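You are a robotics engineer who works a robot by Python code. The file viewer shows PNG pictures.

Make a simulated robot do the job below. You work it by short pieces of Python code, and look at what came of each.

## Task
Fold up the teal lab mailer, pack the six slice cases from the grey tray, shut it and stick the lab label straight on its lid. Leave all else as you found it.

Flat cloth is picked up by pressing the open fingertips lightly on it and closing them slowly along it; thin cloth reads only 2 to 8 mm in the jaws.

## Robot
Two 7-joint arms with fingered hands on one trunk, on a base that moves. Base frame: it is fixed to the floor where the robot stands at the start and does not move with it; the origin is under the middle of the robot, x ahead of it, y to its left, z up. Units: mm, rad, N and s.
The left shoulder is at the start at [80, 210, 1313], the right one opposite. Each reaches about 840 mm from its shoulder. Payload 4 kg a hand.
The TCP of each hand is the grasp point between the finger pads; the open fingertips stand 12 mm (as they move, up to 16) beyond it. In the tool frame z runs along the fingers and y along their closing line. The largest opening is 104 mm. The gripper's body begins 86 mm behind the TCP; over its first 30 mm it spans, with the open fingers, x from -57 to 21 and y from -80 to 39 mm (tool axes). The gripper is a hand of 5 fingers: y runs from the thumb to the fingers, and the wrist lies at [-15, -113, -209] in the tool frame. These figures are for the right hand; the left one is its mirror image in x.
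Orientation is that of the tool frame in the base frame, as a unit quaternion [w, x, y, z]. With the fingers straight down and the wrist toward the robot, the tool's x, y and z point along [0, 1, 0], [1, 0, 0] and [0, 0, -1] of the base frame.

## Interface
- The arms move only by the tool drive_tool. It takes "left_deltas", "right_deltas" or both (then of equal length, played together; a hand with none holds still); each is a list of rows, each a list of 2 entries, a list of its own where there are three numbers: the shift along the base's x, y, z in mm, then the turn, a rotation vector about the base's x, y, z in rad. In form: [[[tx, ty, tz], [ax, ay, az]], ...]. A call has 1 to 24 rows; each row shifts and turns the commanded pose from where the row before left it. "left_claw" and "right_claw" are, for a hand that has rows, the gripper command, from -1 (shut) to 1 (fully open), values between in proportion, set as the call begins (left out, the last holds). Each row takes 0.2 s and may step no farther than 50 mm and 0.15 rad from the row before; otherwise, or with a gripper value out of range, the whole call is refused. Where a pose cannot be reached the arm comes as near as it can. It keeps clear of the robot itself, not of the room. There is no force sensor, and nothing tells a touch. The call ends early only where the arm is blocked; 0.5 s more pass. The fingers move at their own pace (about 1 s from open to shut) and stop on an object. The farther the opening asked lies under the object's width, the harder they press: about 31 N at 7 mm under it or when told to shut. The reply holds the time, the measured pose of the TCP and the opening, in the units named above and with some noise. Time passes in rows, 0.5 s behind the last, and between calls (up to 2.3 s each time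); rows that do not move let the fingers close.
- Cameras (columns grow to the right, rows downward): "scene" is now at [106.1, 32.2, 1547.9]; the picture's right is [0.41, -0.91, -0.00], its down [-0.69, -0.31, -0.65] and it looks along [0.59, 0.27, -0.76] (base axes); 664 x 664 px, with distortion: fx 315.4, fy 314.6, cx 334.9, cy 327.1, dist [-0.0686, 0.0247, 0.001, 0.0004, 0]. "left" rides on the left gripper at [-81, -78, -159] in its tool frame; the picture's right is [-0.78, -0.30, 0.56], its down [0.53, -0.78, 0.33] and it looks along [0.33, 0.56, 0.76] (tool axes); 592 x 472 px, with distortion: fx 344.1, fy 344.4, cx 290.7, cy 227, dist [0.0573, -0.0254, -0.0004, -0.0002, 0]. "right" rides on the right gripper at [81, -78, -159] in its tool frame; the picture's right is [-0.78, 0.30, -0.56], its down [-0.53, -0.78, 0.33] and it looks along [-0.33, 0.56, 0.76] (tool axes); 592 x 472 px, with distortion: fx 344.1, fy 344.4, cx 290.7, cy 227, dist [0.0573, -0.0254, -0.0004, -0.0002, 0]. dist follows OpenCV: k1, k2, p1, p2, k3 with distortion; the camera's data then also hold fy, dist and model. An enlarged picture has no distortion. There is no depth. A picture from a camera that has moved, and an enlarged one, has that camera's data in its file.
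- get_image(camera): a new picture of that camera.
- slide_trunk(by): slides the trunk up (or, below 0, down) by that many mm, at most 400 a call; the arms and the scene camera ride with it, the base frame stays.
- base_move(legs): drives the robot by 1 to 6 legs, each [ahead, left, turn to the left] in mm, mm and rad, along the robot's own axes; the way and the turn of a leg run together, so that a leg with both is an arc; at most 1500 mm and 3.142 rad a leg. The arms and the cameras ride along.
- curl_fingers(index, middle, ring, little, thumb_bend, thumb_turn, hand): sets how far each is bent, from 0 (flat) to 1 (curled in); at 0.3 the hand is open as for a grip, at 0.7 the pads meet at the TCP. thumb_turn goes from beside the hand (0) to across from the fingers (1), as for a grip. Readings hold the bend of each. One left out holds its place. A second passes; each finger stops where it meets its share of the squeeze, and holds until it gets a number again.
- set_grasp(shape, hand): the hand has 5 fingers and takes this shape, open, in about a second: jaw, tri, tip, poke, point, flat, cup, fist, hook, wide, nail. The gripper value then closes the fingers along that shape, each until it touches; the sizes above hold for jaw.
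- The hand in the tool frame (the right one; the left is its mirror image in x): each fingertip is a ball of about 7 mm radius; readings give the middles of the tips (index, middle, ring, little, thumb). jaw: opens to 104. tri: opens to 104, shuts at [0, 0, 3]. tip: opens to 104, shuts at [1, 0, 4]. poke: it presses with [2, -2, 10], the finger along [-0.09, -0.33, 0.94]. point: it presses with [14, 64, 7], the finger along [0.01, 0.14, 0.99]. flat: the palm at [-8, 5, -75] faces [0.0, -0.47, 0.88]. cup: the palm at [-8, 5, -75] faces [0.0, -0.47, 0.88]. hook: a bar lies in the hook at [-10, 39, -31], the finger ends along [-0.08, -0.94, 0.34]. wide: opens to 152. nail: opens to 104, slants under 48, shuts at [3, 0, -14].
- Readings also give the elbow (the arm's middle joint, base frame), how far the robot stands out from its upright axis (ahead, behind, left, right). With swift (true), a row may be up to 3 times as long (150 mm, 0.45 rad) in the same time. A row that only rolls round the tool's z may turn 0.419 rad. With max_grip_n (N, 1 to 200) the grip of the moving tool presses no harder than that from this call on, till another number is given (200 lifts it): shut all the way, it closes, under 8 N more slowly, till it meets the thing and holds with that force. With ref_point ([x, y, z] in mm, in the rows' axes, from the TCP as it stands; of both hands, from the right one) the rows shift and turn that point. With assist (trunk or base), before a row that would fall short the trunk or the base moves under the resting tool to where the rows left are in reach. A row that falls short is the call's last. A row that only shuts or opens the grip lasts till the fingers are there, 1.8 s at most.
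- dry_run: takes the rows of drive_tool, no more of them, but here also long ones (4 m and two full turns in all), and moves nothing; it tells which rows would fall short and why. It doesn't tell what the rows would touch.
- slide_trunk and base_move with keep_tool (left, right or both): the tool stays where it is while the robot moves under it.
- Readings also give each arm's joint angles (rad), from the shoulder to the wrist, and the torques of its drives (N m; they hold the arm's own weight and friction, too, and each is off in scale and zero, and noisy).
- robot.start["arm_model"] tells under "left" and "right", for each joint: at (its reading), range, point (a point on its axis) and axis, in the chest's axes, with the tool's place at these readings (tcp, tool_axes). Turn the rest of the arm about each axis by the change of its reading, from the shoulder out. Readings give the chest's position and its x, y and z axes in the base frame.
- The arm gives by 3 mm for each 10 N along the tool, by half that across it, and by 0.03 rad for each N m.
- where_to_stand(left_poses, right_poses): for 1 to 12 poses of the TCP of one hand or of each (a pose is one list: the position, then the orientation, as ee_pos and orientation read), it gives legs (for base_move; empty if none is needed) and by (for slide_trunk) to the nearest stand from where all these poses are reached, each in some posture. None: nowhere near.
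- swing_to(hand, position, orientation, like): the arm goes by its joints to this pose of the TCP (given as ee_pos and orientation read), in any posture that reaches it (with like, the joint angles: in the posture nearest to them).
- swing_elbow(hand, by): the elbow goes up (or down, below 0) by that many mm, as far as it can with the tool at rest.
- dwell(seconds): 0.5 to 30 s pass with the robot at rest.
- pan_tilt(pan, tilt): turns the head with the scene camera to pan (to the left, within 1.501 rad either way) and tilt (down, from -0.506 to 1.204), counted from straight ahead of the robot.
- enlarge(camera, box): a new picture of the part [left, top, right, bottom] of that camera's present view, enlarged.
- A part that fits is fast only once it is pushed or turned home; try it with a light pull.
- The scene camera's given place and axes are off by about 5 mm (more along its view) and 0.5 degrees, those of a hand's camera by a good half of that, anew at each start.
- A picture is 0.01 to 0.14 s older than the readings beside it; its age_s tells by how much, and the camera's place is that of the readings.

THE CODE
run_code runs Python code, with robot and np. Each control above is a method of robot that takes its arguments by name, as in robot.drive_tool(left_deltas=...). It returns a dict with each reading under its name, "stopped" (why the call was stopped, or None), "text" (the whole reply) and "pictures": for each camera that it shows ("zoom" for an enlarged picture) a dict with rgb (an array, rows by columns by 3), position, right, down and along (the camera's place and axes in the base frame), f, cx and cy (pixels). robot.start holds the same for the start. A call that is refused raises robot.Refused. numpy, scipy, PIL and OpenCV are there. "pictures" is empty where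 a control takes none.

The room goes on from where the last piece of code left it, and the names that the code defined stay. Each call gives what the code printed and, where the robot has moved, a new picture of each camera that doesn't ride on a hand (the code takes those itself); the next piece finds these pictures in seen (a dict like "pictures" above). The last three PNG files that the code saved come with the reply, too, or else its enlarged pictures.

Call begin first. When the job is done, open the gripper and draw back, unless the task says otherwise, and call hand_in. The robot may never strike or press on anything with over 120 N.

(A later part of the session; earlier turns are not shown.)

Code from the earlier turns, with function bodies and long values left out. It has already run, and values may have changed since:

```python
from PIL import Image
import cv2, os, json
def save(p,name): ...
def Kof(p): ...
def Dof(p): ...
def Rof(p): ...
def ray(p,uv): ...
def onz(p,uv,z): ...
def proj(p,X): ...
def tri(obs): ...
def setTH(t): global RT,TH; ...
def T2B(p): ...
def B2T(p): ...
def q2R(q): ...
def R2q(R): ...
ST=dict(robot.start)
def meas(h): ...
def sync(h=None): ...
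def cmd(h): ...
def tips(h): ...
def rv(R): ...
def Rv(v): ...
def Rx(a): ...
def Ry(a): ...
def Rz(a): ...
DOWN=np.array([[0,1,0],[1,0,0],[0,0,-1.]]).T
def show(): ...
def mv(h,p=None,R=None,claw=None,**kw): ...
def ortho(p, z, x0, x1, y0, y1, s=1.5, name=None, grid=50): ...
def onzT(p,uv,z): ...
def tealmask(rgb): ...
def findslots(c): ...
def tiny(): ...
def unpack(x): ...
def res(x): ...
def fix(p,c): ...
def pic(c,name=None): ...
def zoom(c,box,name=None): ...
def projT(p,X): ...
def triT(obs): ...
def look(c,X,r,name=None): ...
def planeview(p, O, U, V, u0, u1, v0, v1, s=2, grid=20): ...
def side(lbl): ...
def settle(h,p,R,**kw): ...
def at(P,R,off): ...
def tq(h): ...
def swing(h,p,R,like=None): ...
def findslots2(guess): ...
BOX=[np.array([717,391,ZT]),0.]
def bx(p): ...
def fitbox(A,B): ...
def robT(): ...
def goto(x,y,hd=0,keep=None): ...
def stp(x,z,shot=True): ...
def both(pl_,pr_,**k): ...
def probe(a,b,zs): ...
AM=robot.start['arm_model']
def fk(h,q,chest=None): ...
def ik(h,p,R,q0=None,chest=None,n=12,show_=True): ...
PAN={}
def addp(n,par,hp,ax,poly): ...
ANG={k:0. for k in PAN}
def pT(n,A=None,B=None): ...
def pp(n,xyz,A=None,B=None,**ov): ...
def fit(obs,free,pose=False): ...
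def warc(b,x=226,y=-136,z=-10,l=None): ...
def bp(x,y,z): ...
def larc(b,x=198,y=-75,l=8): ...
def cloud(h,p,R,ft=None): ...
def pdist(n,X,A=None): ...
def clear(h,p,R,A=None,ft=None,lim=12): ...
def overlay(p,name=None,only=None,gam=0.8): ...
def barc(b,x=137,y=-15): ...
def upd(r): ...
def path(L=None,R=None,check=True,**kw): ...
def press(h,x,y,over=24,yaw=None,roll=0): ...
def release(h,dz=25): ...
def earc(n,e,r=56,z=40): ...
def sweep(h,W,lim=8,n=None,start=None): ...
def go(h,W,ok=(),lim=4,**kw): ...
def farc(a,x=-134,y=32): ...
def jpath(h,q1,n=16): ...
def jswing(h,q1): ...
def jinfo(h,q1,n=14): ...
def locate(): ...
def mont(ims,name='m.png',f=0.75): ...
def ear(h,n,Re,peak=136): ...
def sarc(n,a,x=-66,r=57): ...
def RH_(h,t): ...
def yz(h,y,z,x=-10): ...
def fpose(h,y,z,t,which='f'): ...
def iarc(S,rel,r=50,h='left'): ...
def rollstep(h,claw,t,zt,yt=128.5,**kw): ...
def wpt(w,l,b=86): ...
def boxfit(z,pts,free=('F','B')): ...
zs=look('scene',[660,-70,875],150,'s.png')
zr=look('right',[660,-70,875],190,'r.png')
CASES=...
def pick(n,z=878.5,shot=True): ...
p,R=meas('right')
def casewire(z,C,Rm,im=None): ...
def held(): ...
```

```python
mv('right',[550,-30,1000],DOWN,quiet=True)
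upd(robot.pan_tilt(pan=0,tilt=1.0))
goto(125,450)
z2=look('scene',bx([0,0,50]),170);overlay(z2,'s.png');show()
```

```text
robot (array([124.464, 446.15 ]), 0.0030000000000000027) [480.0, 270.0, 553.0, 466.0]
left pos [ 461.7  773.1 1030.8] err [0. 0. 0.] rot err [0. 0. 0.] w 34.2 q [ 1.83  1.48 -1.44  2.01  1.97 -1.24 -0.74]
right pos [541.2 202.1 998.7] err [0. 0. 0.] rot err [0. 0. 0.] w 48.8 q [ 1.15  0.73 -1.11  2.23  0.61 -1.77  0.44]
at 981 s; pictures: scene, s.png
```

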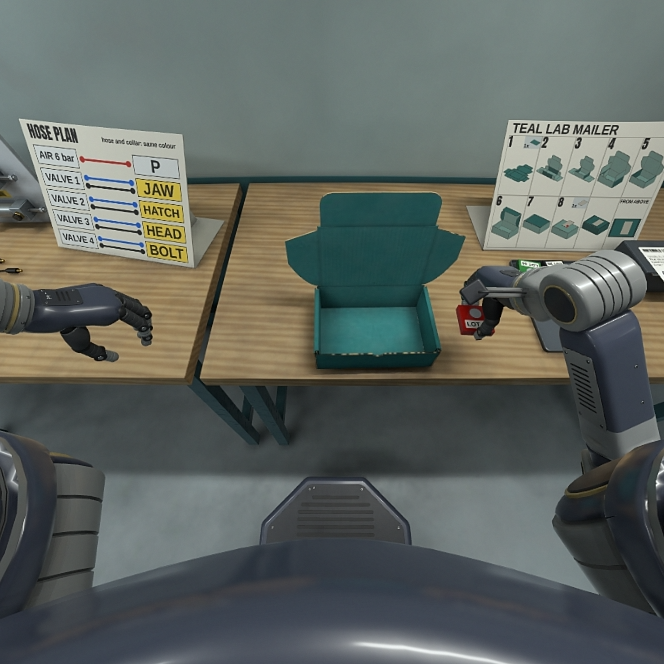

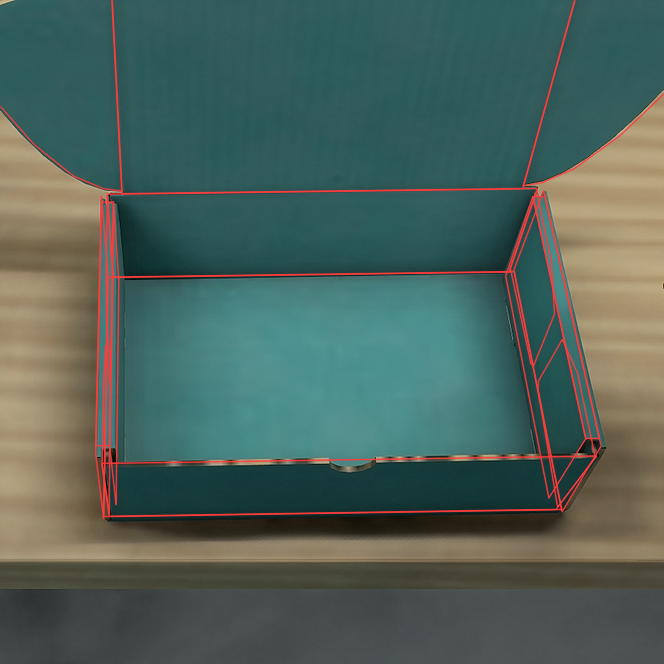

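```python
boxfit(z2,dict(nL=(330,460),nR=(376,459),iBL=(125,279),iBR=(506,274),BR=(538,188),BL=(109,195)))
def place(y,layer,x=-6,z0=879.0):
    ft=np.array(ST['right_fingertips']);off=np.array([-2.5,(ft[4,1]+ft[:2,1].mean())/2,0])
    R=Rz(BOX[1])@DOWN;z=z0+17.7*layer
    p=at(bp(x,y,0),R,off)
    go('right',[(p+[-12,0,975],R)],step=30)
    go('right',[(p+[0,0,z+45],R)],step=15);sync('right')
    go('right',[(p+[0,0,z+12],R)],step=12,lim=2);sync('right')
    mv('right',p+[0,0,z],R,quiet=True,step=4,check=False);print('placed',(meas('right')[0]-p).round(1),z,clear('right',*meas('right'),lim=8))
    mv('right',claw=0.33,quiet=True,check=False,max_grip_n=200)
    mv('right',p+[0,0,z+35],R,quiet=True,step=10)
    mv('right',p+[-15,0,985],R,quiet=True,step=25)
place(64,0)
mv('right',[550,200,1000],DOWN,quiet=True)
z2=look('scene',bx([0,0,30]),150);im=overlay(z2,only=['base','F','B'])
Image.fromarray(casewire(z2,bp(-6,64,881),Rz(BOX[1]),im)).save('s.png')
```

```text
{'F': np.float64(85.3), 'B': np.float64(87.2)} [584.  369.8 863.8] 0.9 res [-0.1 -0.1  0.3  0.1  0.5  0.4 -2.5  0.2  1.3  0.2  0.5 -0.5]
placed [  0.    0.6 879.5] 879.0 {'base:i': 5, 'base:m': 5, 'base:t': 5}
at 992 s; pictures: scene, s.png
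```

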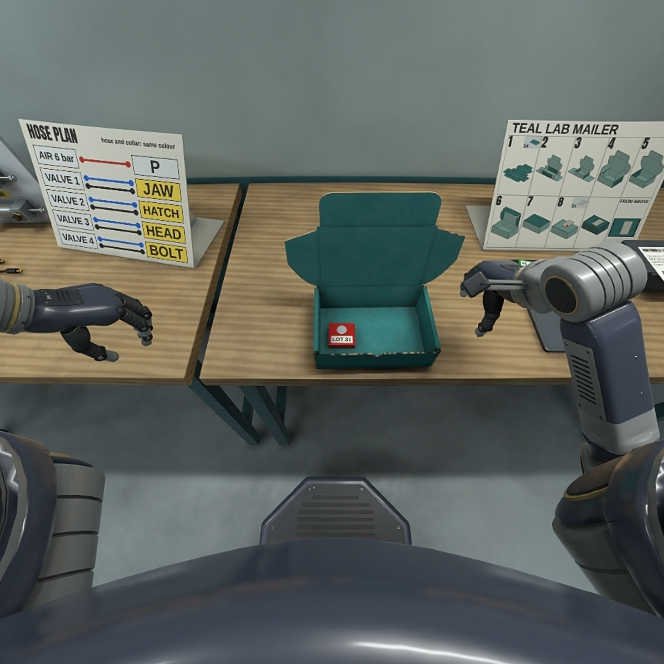

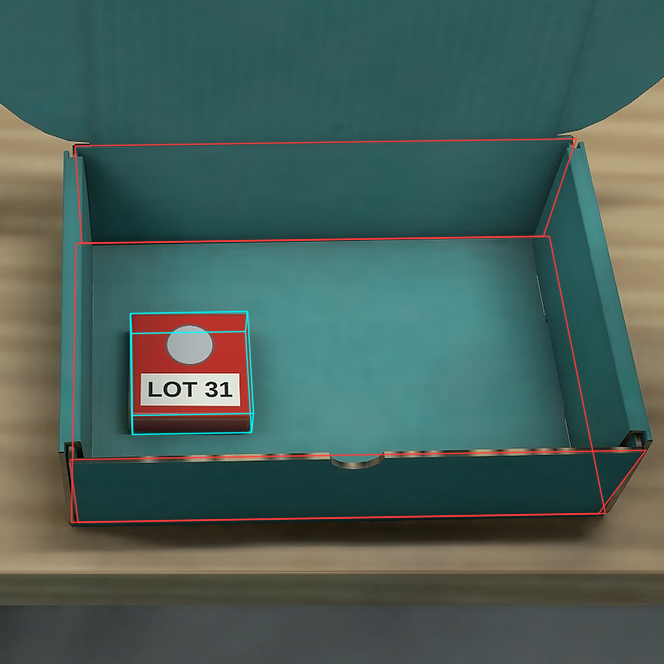

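```python
GOFF=[2.5]
def pick(n,z=878.5,off=2.5,drag=0):
    c,yw=CASES[n];R=Rz(yw)@DOWN;p=np.array([c[0],c[1],0])+R@[off,0,0];GOFF[0]=off
    mv('right',p+[0,0,960],R,claw=0.38,quiet=True,max_grip_n=200)
    settle('right',p+[0,0,905],R)
    if drag:
        mv('right',p+[0,0,drag],R,quiet=True,step=6)
        mv('right',p+R@[0,-26,0]+[0,0,drag],R,quiet=True,step=5);p=p+R@[0,-21,0]
        mv('right',p+[0,0,drag],R,quiet=True,step=5)
    mv('right',p+[0,0,z],R,quiet=True,step=6)
    a=look('right',p+[0,0,878],75)['rgb']
    mv('right',claw=-1,quiet=True,check=False,max_grip_n=12)
    print(n,'w',ST['right_gripper_width'],meas('right')[0].round(1),(p+[0,0,z]).round(1))
    mv('right',p+[0,0,z+30],R,quiet=True,step=8)
    assert 46<ST['right_gripper_width']<62
    mv('right',p+[0,0,970],R,quiet=True,step=20)
    mv('right',[550,-40,1000],DOWN,quiet=True)
    p,R=meas('right');C=p+R@(coff()+[0,0,-2.5]);return a,casewire(look('right',C,60),C,R@DOWN.T)
def coff():
    ft=np.array(ST['right_fingertips']);return np.array([-GOFF[0],(ft[4,1]+ft[:2,1].mean())/2,0])
def place(y,layer,x=-6,z0=879.0):
    off=coff();R=Rz(BOX[1])@DOWN;z=z0+17.7*layer
    p=at(bp(x,y,0),R,off)
    go('right',[(p+[-12,0,985],R)],step=30)
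    go('right',[(p+[0,0,z+45],R)],step=15,lim=1);sync('right')
    go('right',[(p+[0,0,z+12],R)],step=12,lim=1);sync('right')
    mv('right',p+[0,0,z],R,quiet=True,step=4,check=False);print('placed',(meas('right')[0]-p).round(1),z,clear('right',*meas('right'),lim=5))
    mv('right',claw=0.33,quiet=True,check=False,max_grip_n=200)
    mv('right',p+[0,0,z+35],R,quiet=True,step=10)
    mv('right',p+[-15,0,990],R,quiet=True,step=25)
    mv('right',[545,200,1000],DOWN,quiet=True)
    z2=look('scene',bx([0,0,30]),150);im=overlay(z2,only=['base','F','B'])
    return casewire(z2,bp(x,y,881+17.7*layer),Rz(BOX[1]),im)
goto(130,200)
a,b=pick('blue');mont([a,b],f=0.55)
```

```text
robot (array([129.373, 199.683]), -0.008000000000000007) [497.0, 270.0, 554.0, 465.0]
blue w 52.4 [ 593.1 -121.8  878.4] [ 594.2 -119.8  878.5]
at 1004 s; pictures: scene, m.png
```

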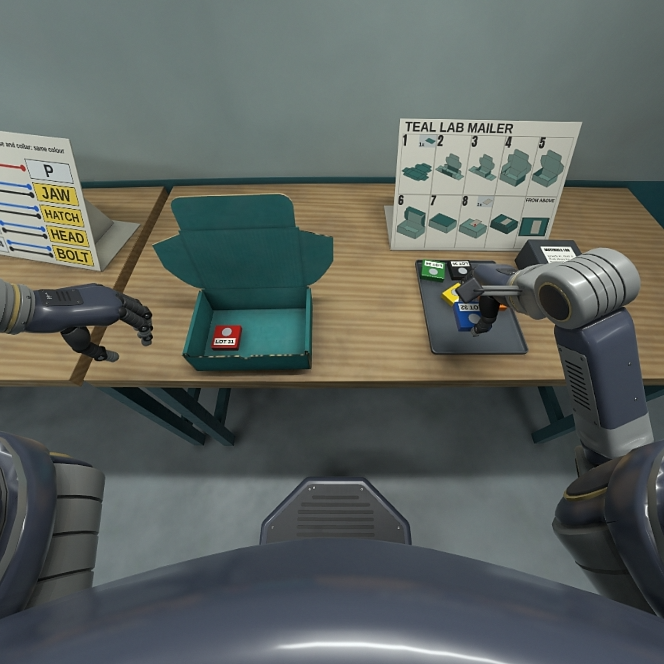

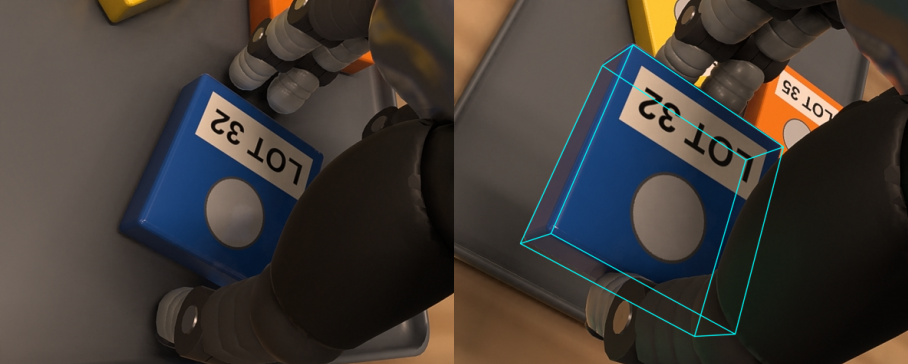

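```python
goto(125,450);c=place(3.5,0)
goto(130,190);a,b=pick('orange',off=7);mont([c,a,b],f=0.55)
```

```text
robot (array([128.479, 454.875]), -0.0050000000000000044) [485.0, 270.0, 552.0, 461.0]
placed [  0.1  -0.4 878.4] 879.0 {'base:i': 4, 'base:m': 3, 'base:t': 4}
robot (array([126.889, 186.619]), -0.006000000000000005) [494.0, 270.0, 554.0, 460.0]
orange w 49.0 [ 677.2 -158.2  877.8] [ 678.2 -159.8  878.5]
at 1032 s; pictures: scene, m.png
```

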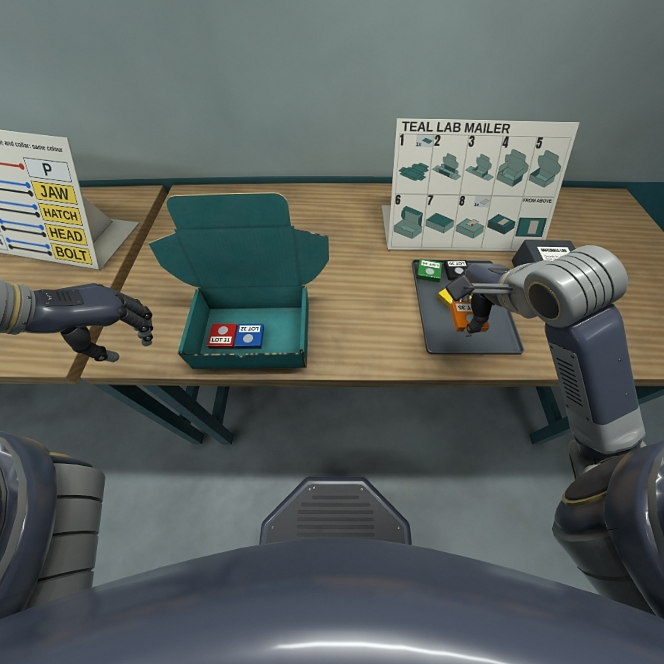

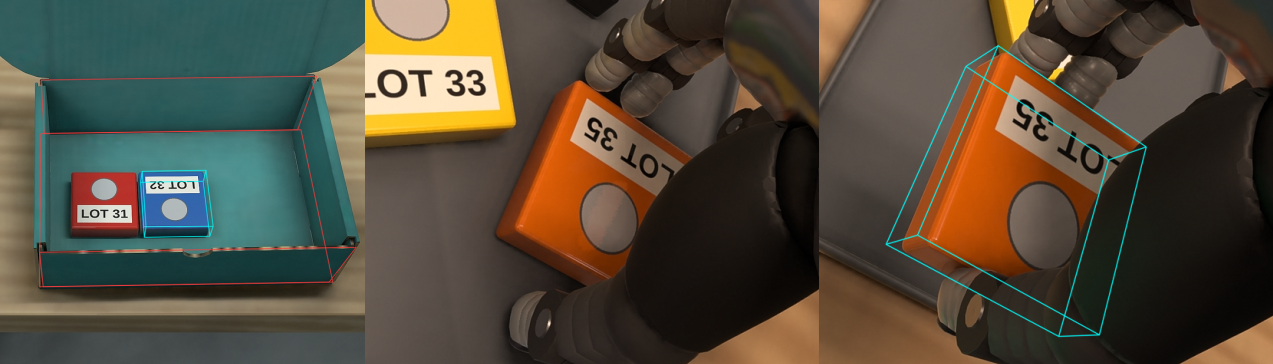

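```python
goto(125,450);c=place(-53.5,0)
goto(130,200);a,b=pick('yellow');mont([c,a,b],f=0.55)
```

```text
robot (array([125.786, 457.751]), 0.0050000000000000044) [486.0, 270.0, 553.0, 456.0]
placed [  0.5   0.2 877.6] 879.0 {'base:i': 3, 'base:m': 3, 'base:t': 4}
robot (array([130.482, 198.454]), -0.007000000000000006) [491.0, 270.0, 555.0, 454.0]
yellow w 52.8 [683.8 -86.6 878.9] [683.6 -86.1 878.5]
at 1058 s; pictures: scene, m.png
```

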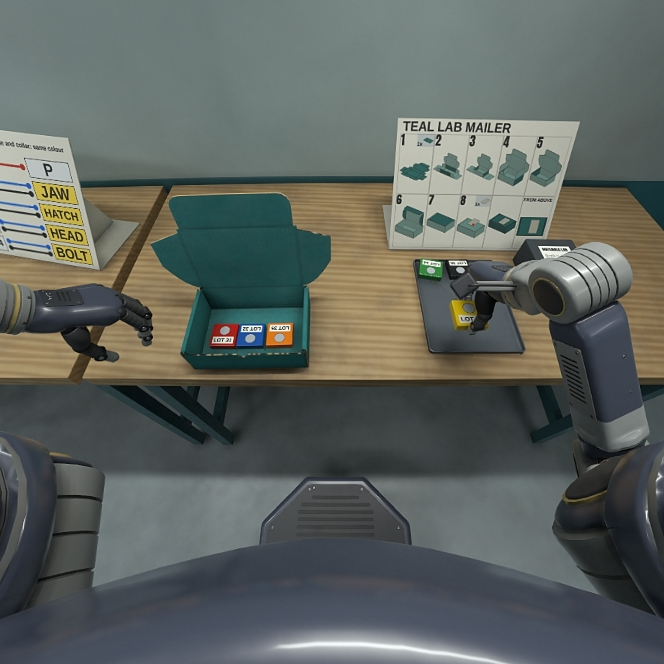

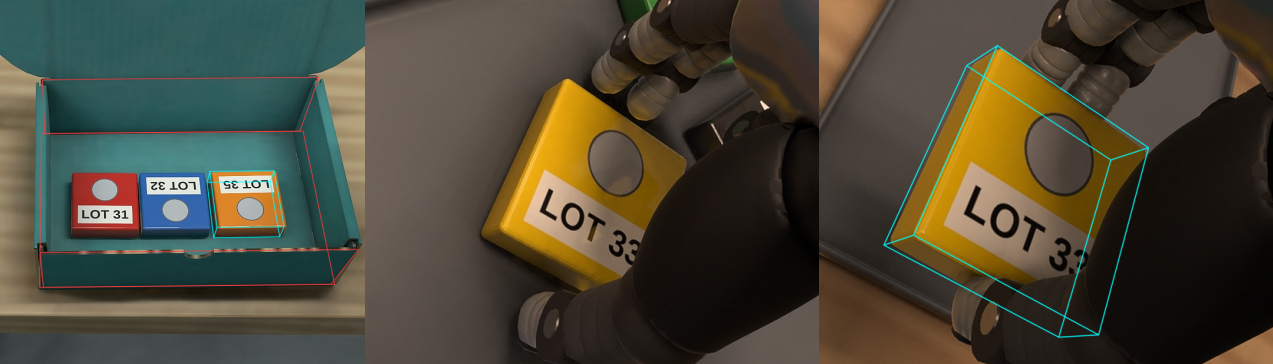

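```python
S_=pic('scene');print(onzT(S_,(388,249),861),onzT(S_,(520,251),861))
goto(125,450);c=place(63,1,z0=878.5)
goto(170,190)
c_,yw=CASES['green'];mv('right',[700,-60,960],Rz(-13)@DOWN,claw=0.38,quiet=True)
zs=look('scene',[785,-70,872],70);zr=look('right',[785,-30,872],80);mont([c,zs['rgb'],zr['rgb']],f=0.7)
```

```text
[855.954  53.771 861.   ] [ 853.19  -307.119  861.   ]
robot (array([120.15 , 444.934]), 0.009999999999999953) [489.0, 270.0, 553.0, 459.0]
placed [  0.1   1.3 896.2] 896.2 {}
robot (array([168.803, 189.2  ]), 0.0) [492.0, 270.0, 554.0, 455.0]
at 1076 s; pictures: scene, m.png
```

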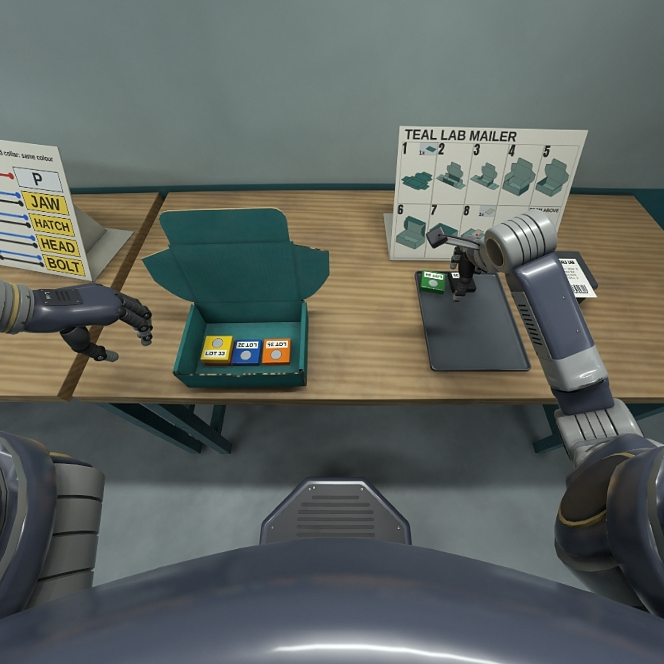

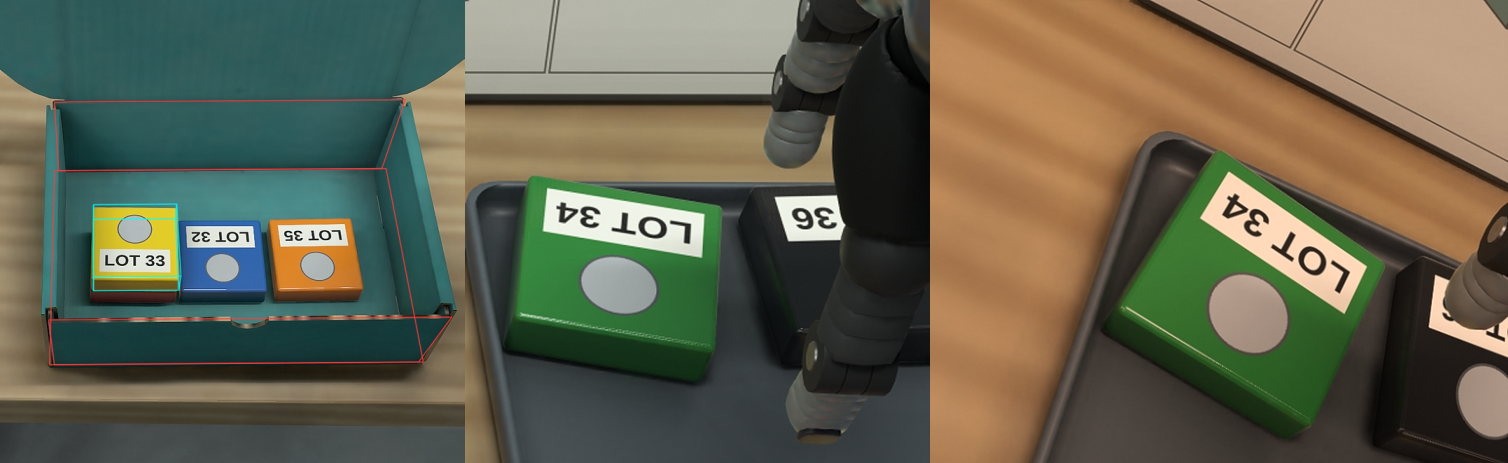

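```python
print(triT([(zs,(16,274)),(zr,(227,140))]))
a,b=pick('green',drag=882);mont([a,b],f=0.55)
```

```text
(array([802.4,  -6.5, 874.7]), array([0.6, 0.6]))
green w 54.3 [749.  -37.4 876.9] [748.8 -35.8 878.5]
at 1092 s; pictures: scene, m.png
```

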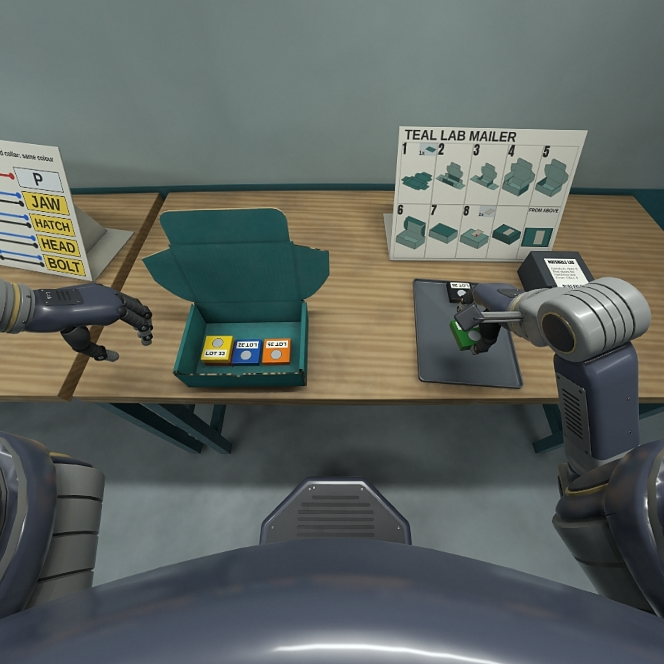

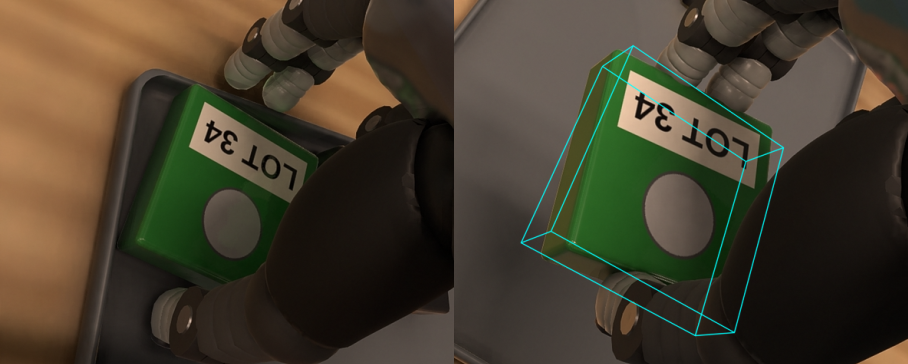

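```python
mv('right',[620,-95,930],DOWN,quiet=True,step=15)
p,R=meas('right');C=p+R@(coff()+[0,0,-2.5])
a=casewire(look('right',C,60),C,R@DOWN.T);b=casewire(look('scene',C,60),C,R@DOWN.T);print(ST['right_fingertips'])
mont([a,b],f=0.65)
```

```text
[[9.3, 33.0, 4.5], [-8.0, 35.5, 2.1], [-24.3, -4.2, -65.2], [-36.7, -5.4, -71.0], [-0.7, -32.4, 2.8]]
at 1095 s; pictures: scene, m.png
```

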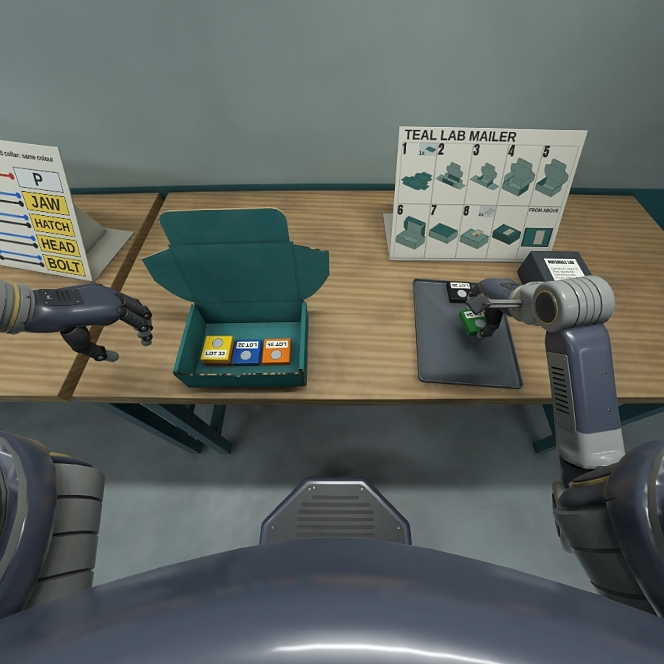

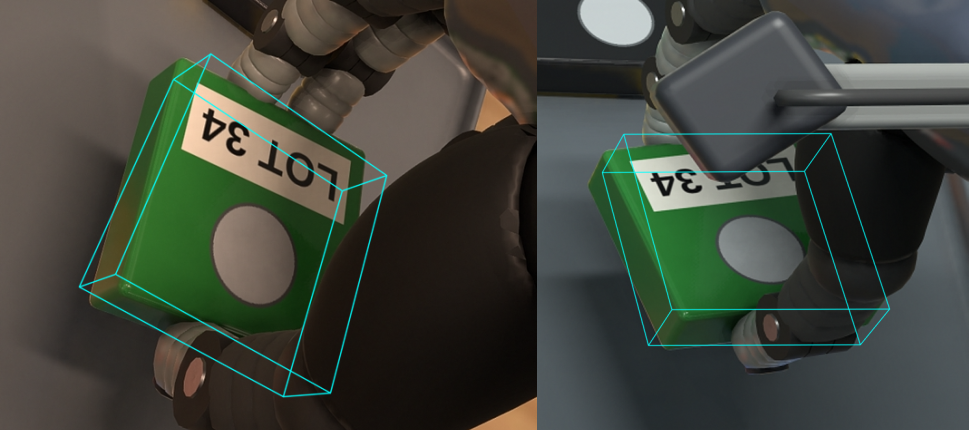

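```python
settle('right',[620,-95,895],DOWN);mv('right',[620,-95,878],DOWN,quiet=True,step=4)
mv('right',claw=0.38,quiet=True,check=False,max_grip_n=200)
mv('right',[620,-95,920],DOWN,quiet=True,step=10);mv('right',[540,-260,1000],DOWN,quiet=True)
zs=look('scene',[640,-90,875],175);_=ortho(zs,881.5,480,810,-230,30,2.4,'o.png',grid=20)
```

```text
at 1102 s; pictures: scene, o.png
```

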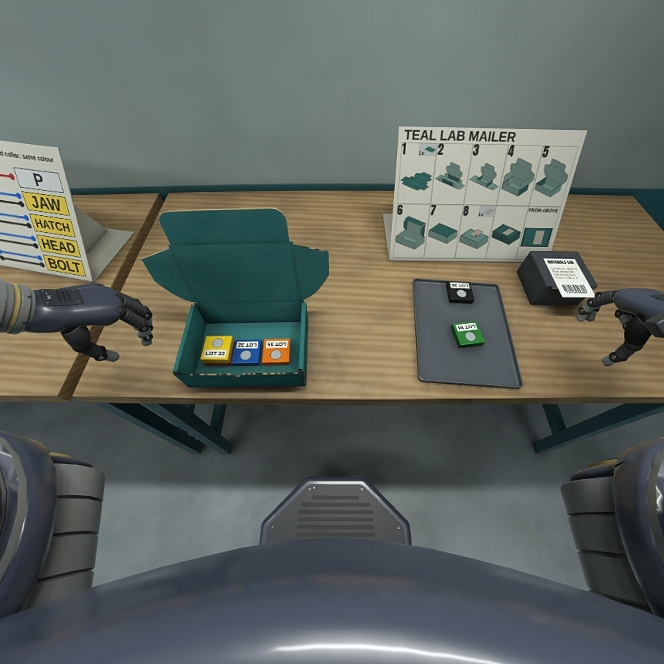

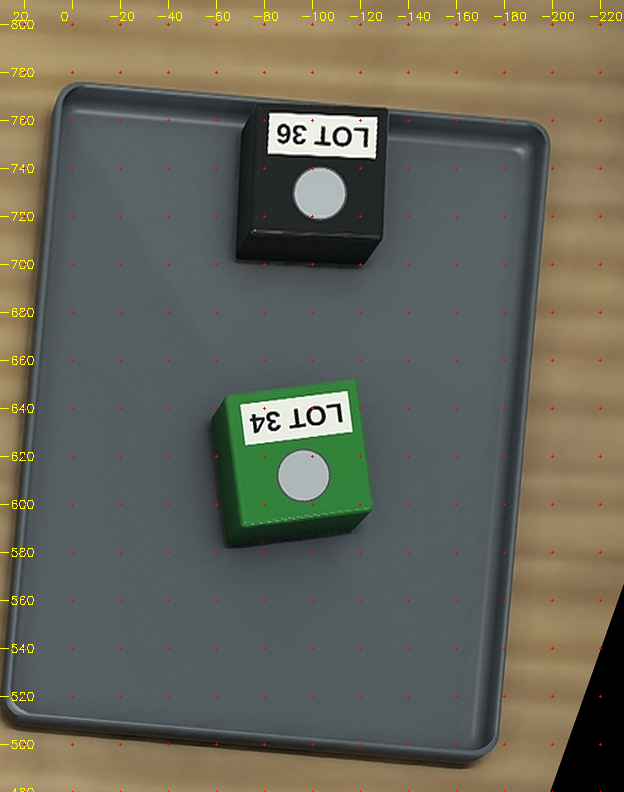

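```python
CASES['green']=([622.3,-95.0],7.5);CASES['black']=([739.8,-103.6],88)
a,b=pick('green')
goto(125,450);c=place(3.5,1,z0=878.5)
goto(170,190);a2,b2=pick('black',off=3);mont([b,c,a2,b2],f=0.5)
```

```text
green w 48.7 [621.1 -92.3 877.8] [622.  -92.5 878.5]
robot (array([120.981, 449.468]), 0.0010000000000000009) [443.0, 270.0, 553.0, 444.0]
placed [ -0.1  -1.9 895.8] 896.2 {}
robot (array([174.174, 183.672]), -0.006000000000000005) [488.0, 270.0, 554.0, 453.0]
black w 52.2 [ 736.9 -103.6  876.6] [ 736.8 -103.5  878.5]
at 1141 s; pictures: scene, m.png
```

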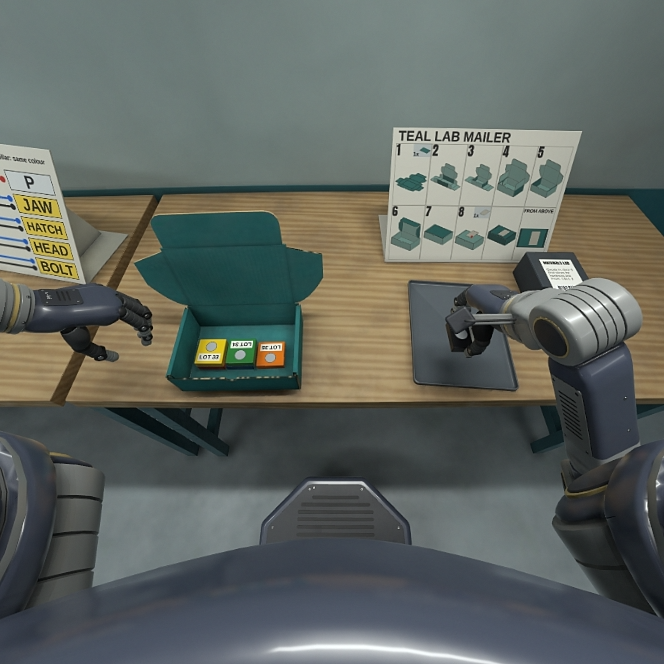

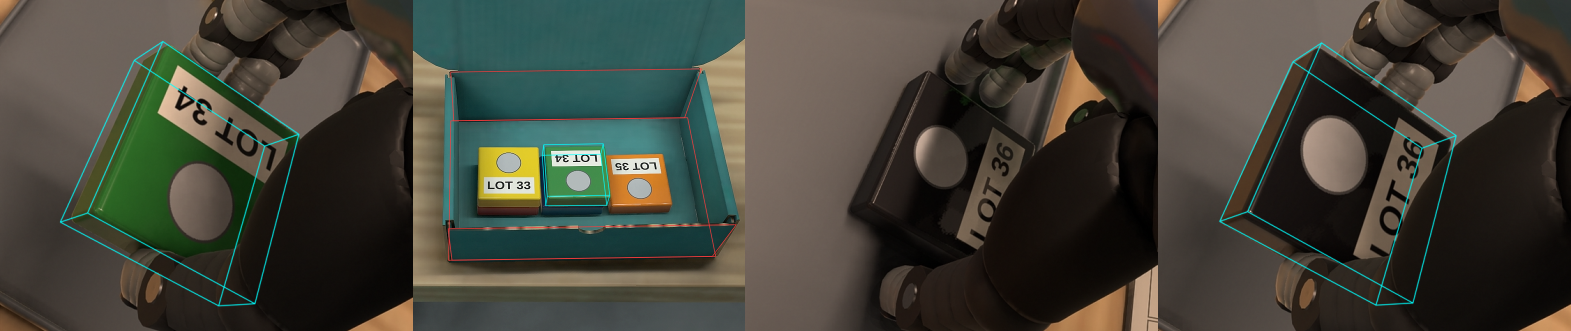

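```python
goto(125,450);c=place(-56.5,1,z0=877.5);Image.fromarray(c).save('s.png')
```

```text
robot (array([122.788, 447.836]), 0.0) [445.0, 270.0, 553.0, 441.0]
placed [  0.5   1.1 895.6] 895.2 {}
at 1154 s; pictures: scene, s.png
```

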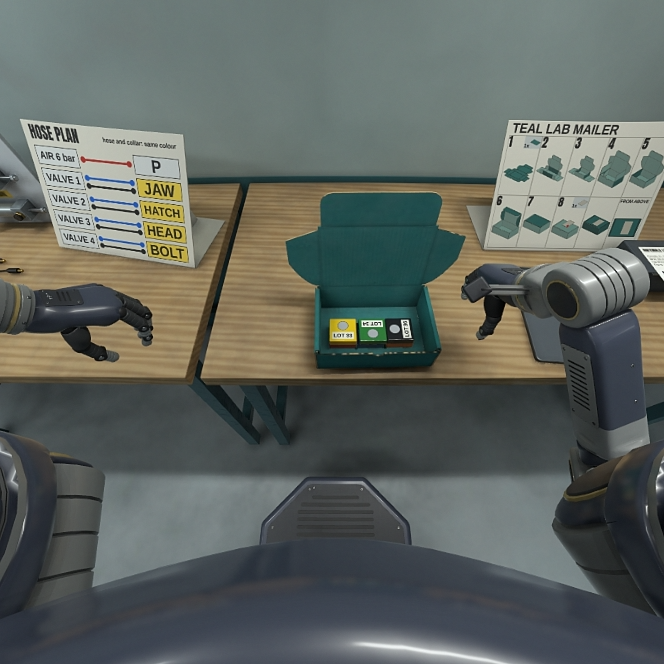

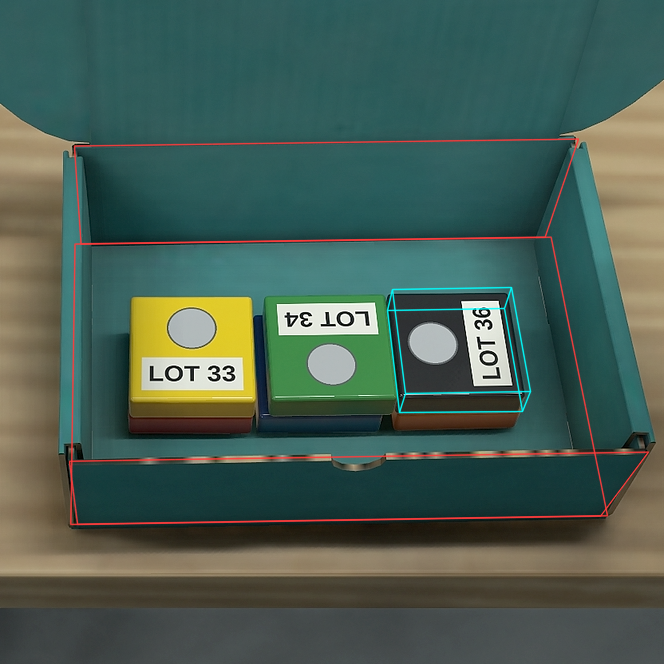

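```python
upd(robot.set_grasp(shape='point',hand='right'));PT=np.array(ST['right_fingertips'][0])
mv('right',[480,150,1080],Rz(30)@Ry(-40)@DOWN,quiet=True)
upd(robot.slide_trunk(by=70));sync()
goto(30,480)
zs=look('scene',bx([70,0,170]),190);zr=pic('right');mont([overlay(zs),overlay(zr)],f=1)
print(ST['right_fingertips']);show()
```

```text
robot (array([ 30.23 , 482.626]), -0.0020000000000000018) [405.0, 270.0, 552.0, 481.0]
[[13.9, 61.8, 0.4], [-9.3, -6.8, -57.2], [-25.3, -9.2, -62.9], [-37.0, -10.0, -66.5], [18.4, 30.7, -27.6]]
left pos [ 368.   805.7 1100.8] err [0. 0. 0.] rot err [0. 0. 0.] w 34.2 q [ 1.82  1.48 -1.43  2.01  1.97 -1.24 -0.74]
right pos [ 388.7  183.9 1150.1] err [0. 0. 0.] rot err [0. 0. 0.] w 96.0 q [ 1.59  0.26 -0.47  2.19  1.57 -1.71 -0.73]
at 1161 s; pictures: scene, m.png
```

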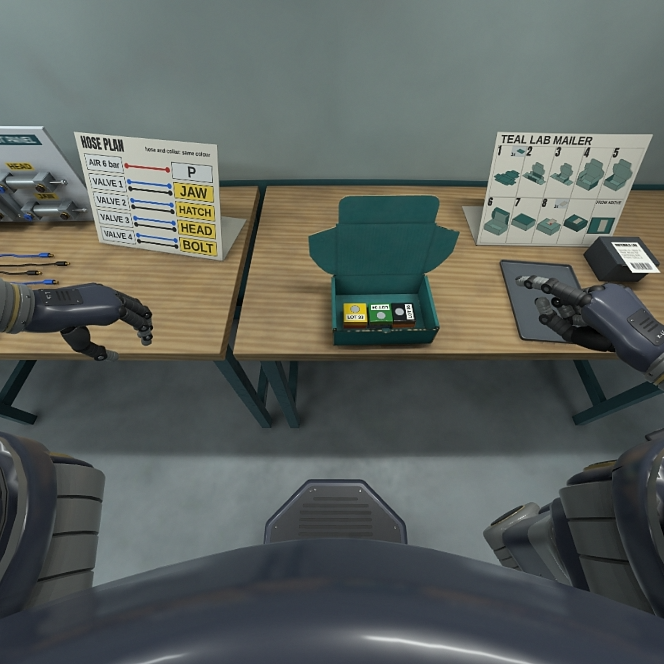

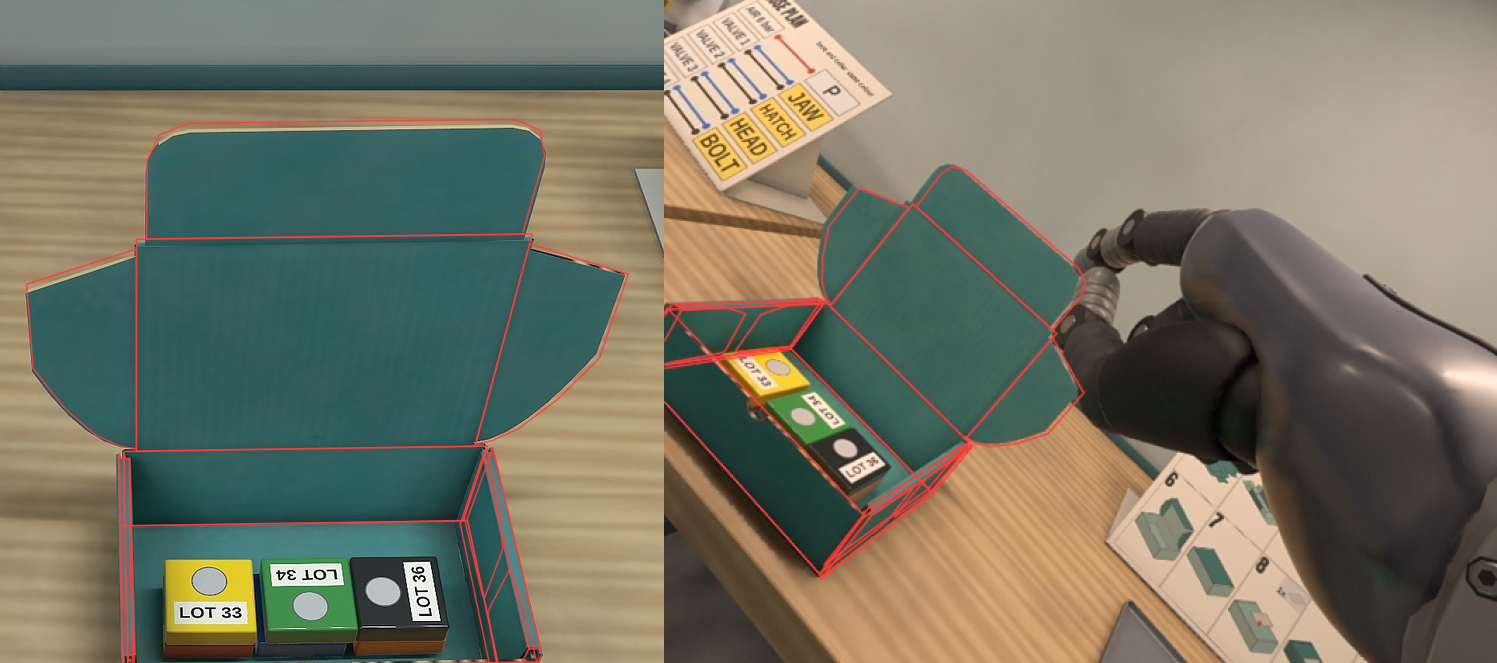

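```python
show()
p=pic('scene','s.png')
print(BOX,ANG)
import inspect
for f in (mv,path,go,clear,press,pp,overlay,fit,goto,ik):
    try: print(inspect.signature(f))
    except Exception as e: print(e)
overlay(p,'ov.png')
```

```text
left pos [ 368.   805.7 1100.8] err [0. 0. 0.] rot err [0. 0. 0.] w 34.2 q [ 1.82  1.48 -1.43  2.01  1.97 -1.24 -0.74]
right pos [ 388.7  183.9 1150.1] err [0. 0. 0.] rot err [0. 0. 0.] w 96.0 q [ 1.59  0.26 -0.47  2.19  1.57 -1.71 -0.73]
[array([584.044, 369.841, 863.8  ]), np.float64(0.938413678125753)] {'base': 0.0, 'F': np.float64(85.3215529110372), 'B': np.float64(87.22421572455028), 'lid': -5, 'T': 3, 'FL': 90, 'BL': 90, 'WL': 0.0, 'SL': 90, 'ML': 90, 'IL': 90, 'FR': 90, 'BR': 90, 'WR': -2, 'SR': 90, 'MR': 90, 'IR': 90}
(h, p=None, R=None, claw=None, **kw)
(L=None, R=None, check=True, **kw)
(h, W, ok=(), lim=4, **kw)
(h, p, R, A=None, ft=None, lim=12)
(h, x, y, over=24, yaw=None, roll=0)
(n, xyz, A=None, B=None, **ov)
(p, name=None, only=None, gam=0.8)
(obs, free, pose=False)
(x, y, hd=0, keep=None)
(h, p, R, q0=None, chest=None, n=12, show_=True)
at 1161 s; pictures: s.png, ov.png
```

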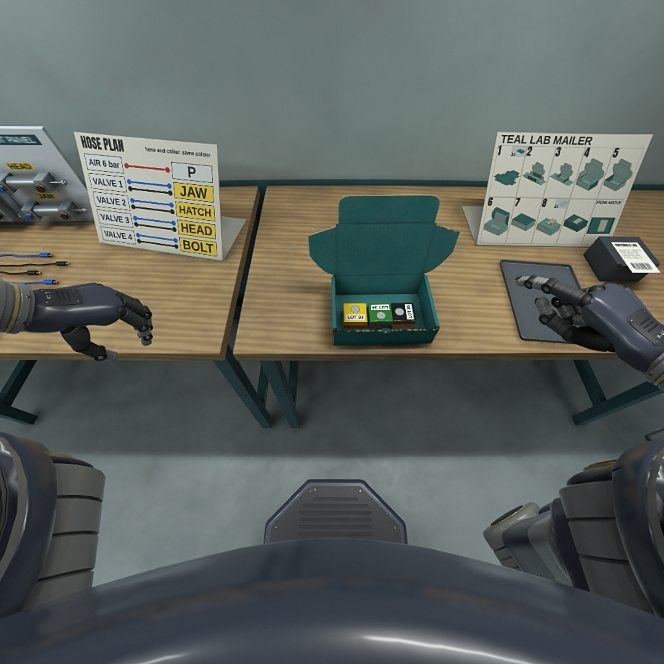

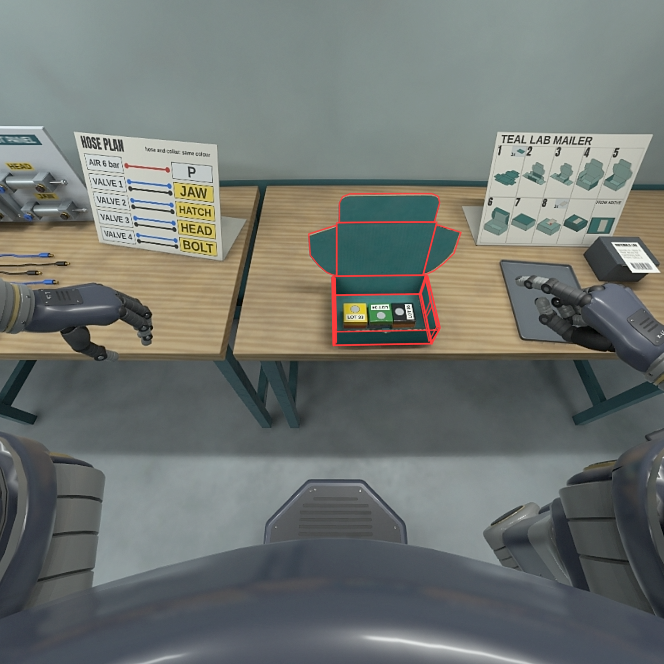

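```python
z=zoom('scene',[470,120,664,260],'card.png')
z2=zoom('scene',[290,180,480,360],'box.png')
print(PAN.keys())
for k in ('lid','T','WL','WR','F','B'): print(k,PAN[k])
```

```text
dict_keys(['base', 'F', 'B', 'lid', 'T', 'FL', 'BL', 'WL', 'SL', 'ML', 'IL', 'FR', 'BR', 'WR', 'SR', 'MR', 'IR'])
lid {'par': 'B', 'hp': array([148.,   0.,   0.]), 'ax': array([ 0., -1.,  0.]), 'poly': array([[ 148., -108.,    0.],
       [ 297., -108.,    0.],
       [ 297.,  108.,    0.],
       [ 148.,  108.,    0.]])}
T {'par': 'lid', 'hp': array([297.,   0.,   0.]), 'ax': array([ 0., -1.,  0.]), 'poly': array([[ 297. , -102.5,    0. ],
       [ 343. , -102.5,    0. ],
       [ 357. ,  -96.5,    0. ],
       [ 363. ,  -82. ,    0. ],
       [ 363. ,   82. ,    0. ],
       [ 357. ,   96.5,    0. ],
       [ 343. ,  102.5,    0. ],
       [ 297. ,  102.5,    0. ]])}
WL {'par': 'lid', 'hp': array([  0., 108.,   0.]), 'ax': array([1., 0., 0.]), 'poly': array([[150. , 108. ,   0. ],
       [152. , 118. ,   0. ],
       [161. , 133. ,   0. ],
       [183. , 152. ,   0. ],
       [213. , 169.5,   0. ],
       [270. , 169.5,   0. ],
       [291. , 108. ,   0. ]])}
WR {'par': 'lid', 'hp': array([   0., -108.,    0.]), 'ax': array([-1.,  0.,  0.]), 'poly': array([[ 150. , -108. ,    0. ],
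       [ 152. , -118. ,    0. ],
       [ 161. , -133. ,    0. ],
       [ 183. , -152. ,    0. ],
       [ 213. , -169.5,    0. ],
       [ 270. , -169.5,    0. ],
       [ 291. , -108. ,    0. ]])}
F {'par': 'base', 'hp': array([-76.7,   0. ,   0. ]), 'ax': array([0., 1., 0.]), 'poly': array([[ -76.7, -116. ,    0. ],
       [-147.7, -116. ,    0. ],
       [-147.7,  116. ,    0. ],
       [ -76.7,  116. ,    0. ]])}
B {'par': 'base', 'hp': array([76.7,  0. ,  0. ]), 'ax': array([ 0., -1.,  0.]), 'poly': array([[  76.7, -116. ,    0. ],
       [ 148. , -116. ,    0. ],
       [ 148. ,  116. ,    0. ],
       [  76.7,  116. ,    0. ]])}
at 1161 s; pictures: card.png, box.png
```

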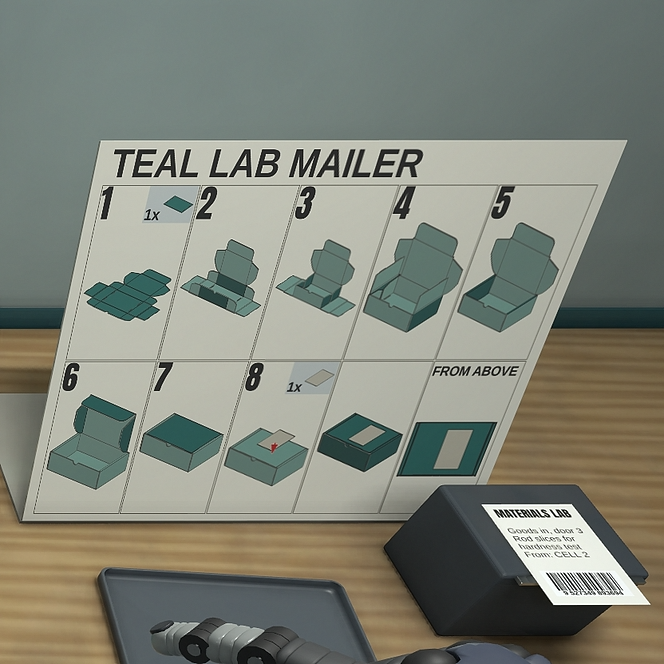

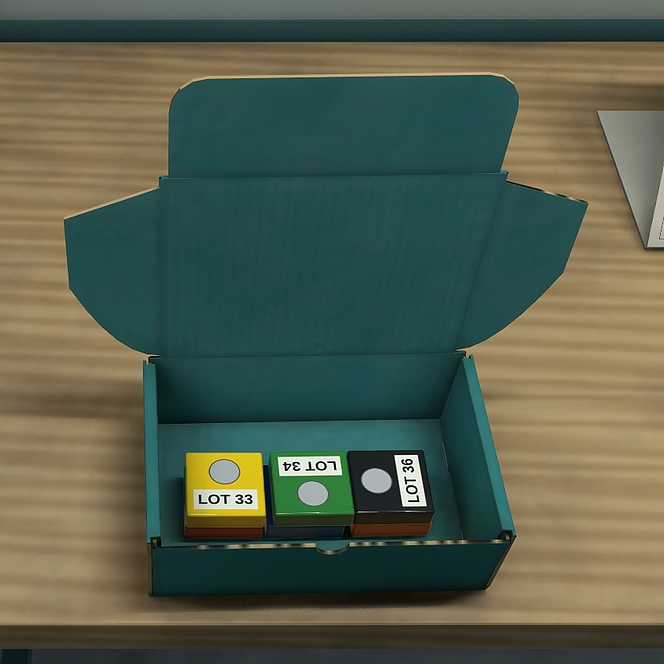

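```python
upd(robot.set_grasp(shape='jaw',hand='right'));sync('right')
print(ST['chest position'],B2T(ST['chest position']))
TP=[(-5,3,40),(-3,15,45),(-4,30,52),(-5,50,62),(-6,70,72),(-7,92,80)]
def TPose(l,T,t,yaw=0,xf=345,y=8):
    R=Rz(BOX[1]+yaw)@Ry(-t)@DOWN
    return at(pp('T',[xf,y,0],lid=l,T=T),R,[0,0,3]),R
q=None
for a in TP:
    p,R=TPose(*a);print(a,p.round());q=ik('right',p,R,q0=q,n=1)
print(np.array(AM['right']['range']).round(2).tolist())
```

```text
[-155.9, 458.1, 1291.6] [  34.799  482.648 1291.6  ]
(-5, 3, 40) [ 686.  380. 1132.]
right cost 0.02 err 0.0 [ 0.32  0.67 -0.78  1.68 -0.22 -0.98  0.65] elbow [ 274.  204. 1048.]
(-3, 15, 45) [ 669.  379. 1132.]
right cost 0.01 err 0.0 [ 0.27  0.52 -0.7   1.75 -0.35 -0.87  0.62] elbow [ 239.  223. 1024.]
(-4, 30, 52) [ 660.  379. 1128.]
right cost 0.01 err 0.0 [ 0.35  0.42 -0.78  1.77 -0.55 -0.71  0.75] elbow [ 209.  222. 1012.]
(-5, 50, 62) [ 649.  379. 1118.]
right cost 0.01 err 0.0 [ 0.48  0.29 -0.93  1.73 -1.04 -0.5   1.16] elbow [ 170.  223. 1001.]
(-6, 70, 72) [ 642.  379. 1105.]
right cost 0.14 err 0.0 [ 0.78  0.34 -1.34  1.62 -1.66 -0.59  1.86] elbow [ 165.  192. 1007.]
(-7, 92, 80) [ 639.  379. 1088.]
right cost 0.31 err 0.0 [ 0.81  0.54 -1.64  1.46 -1.75 -0.94  2.16] elbow [ 204.  146. 1035.]
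[[-1.87, 1.87], [-1.15, 2.16], [-2.57, 2.57], [0.03, 2.57], [-2.86, 2.86], [-2.01, 2.01], [-3.0, 3.0]]
at 1162 s; pictures: scene
```

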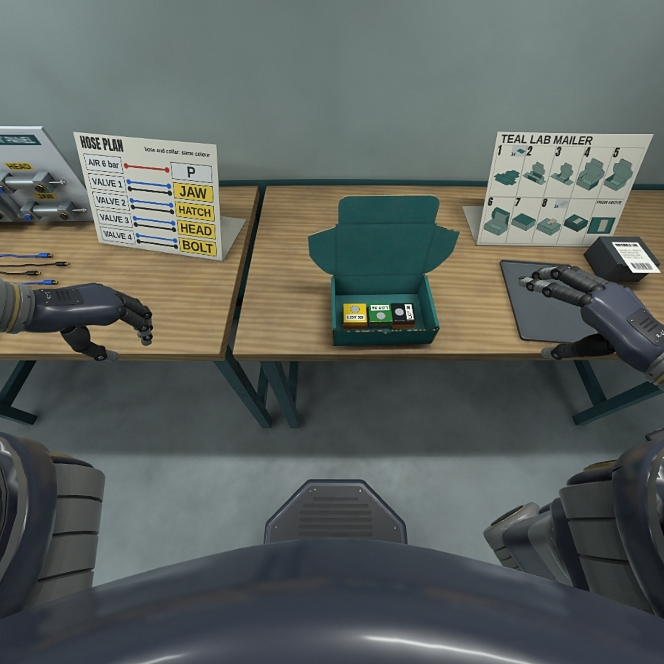

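```python
p0,R0=TPose(-5,3,40)
mv('right',None,None,claw=0.1,quiet=True) if False else None
W=[(np.array([520,300,1190]),Rz(15)@Ry(-40)@DOWN),(p0+[-45,0,50],R0)]
go('right',W,rclaw=0.1)
settle('right',p0+[-45,0,50],R0)
show();print(tips('right').round(1))
a=pic('right');b=pic('scene')
overlay(a,'a.png',only=['lid','T','WL','WR'])
```

```text
left pos [ 369.4  807.5 1100.5] err [ 1.4  1.8 -0.3] rot err [-0.     0.002  0.   ] w 34.2 q [ 1.83  1.48 -1.43  2.01  1.97 -1.24 -0.74]
right pos [ 641.4  378.4 1181.3] err [0. 0. 0.] rot err [0. 0. 0.] w 57.0 q [ 0.35  0.72 -0.81  1.89 -0.15 -1.21  0.61]
[[ 670.4  384.9 1201.4]
 [ 671.8  368.2 1200.6]
 [ 670.1  353.3 1204.2]
 [ 663.9  336.6 1215. ]
 [ 615.8  377.9 1155.9]]
at 1169 s; pictures: scene, a.png
```

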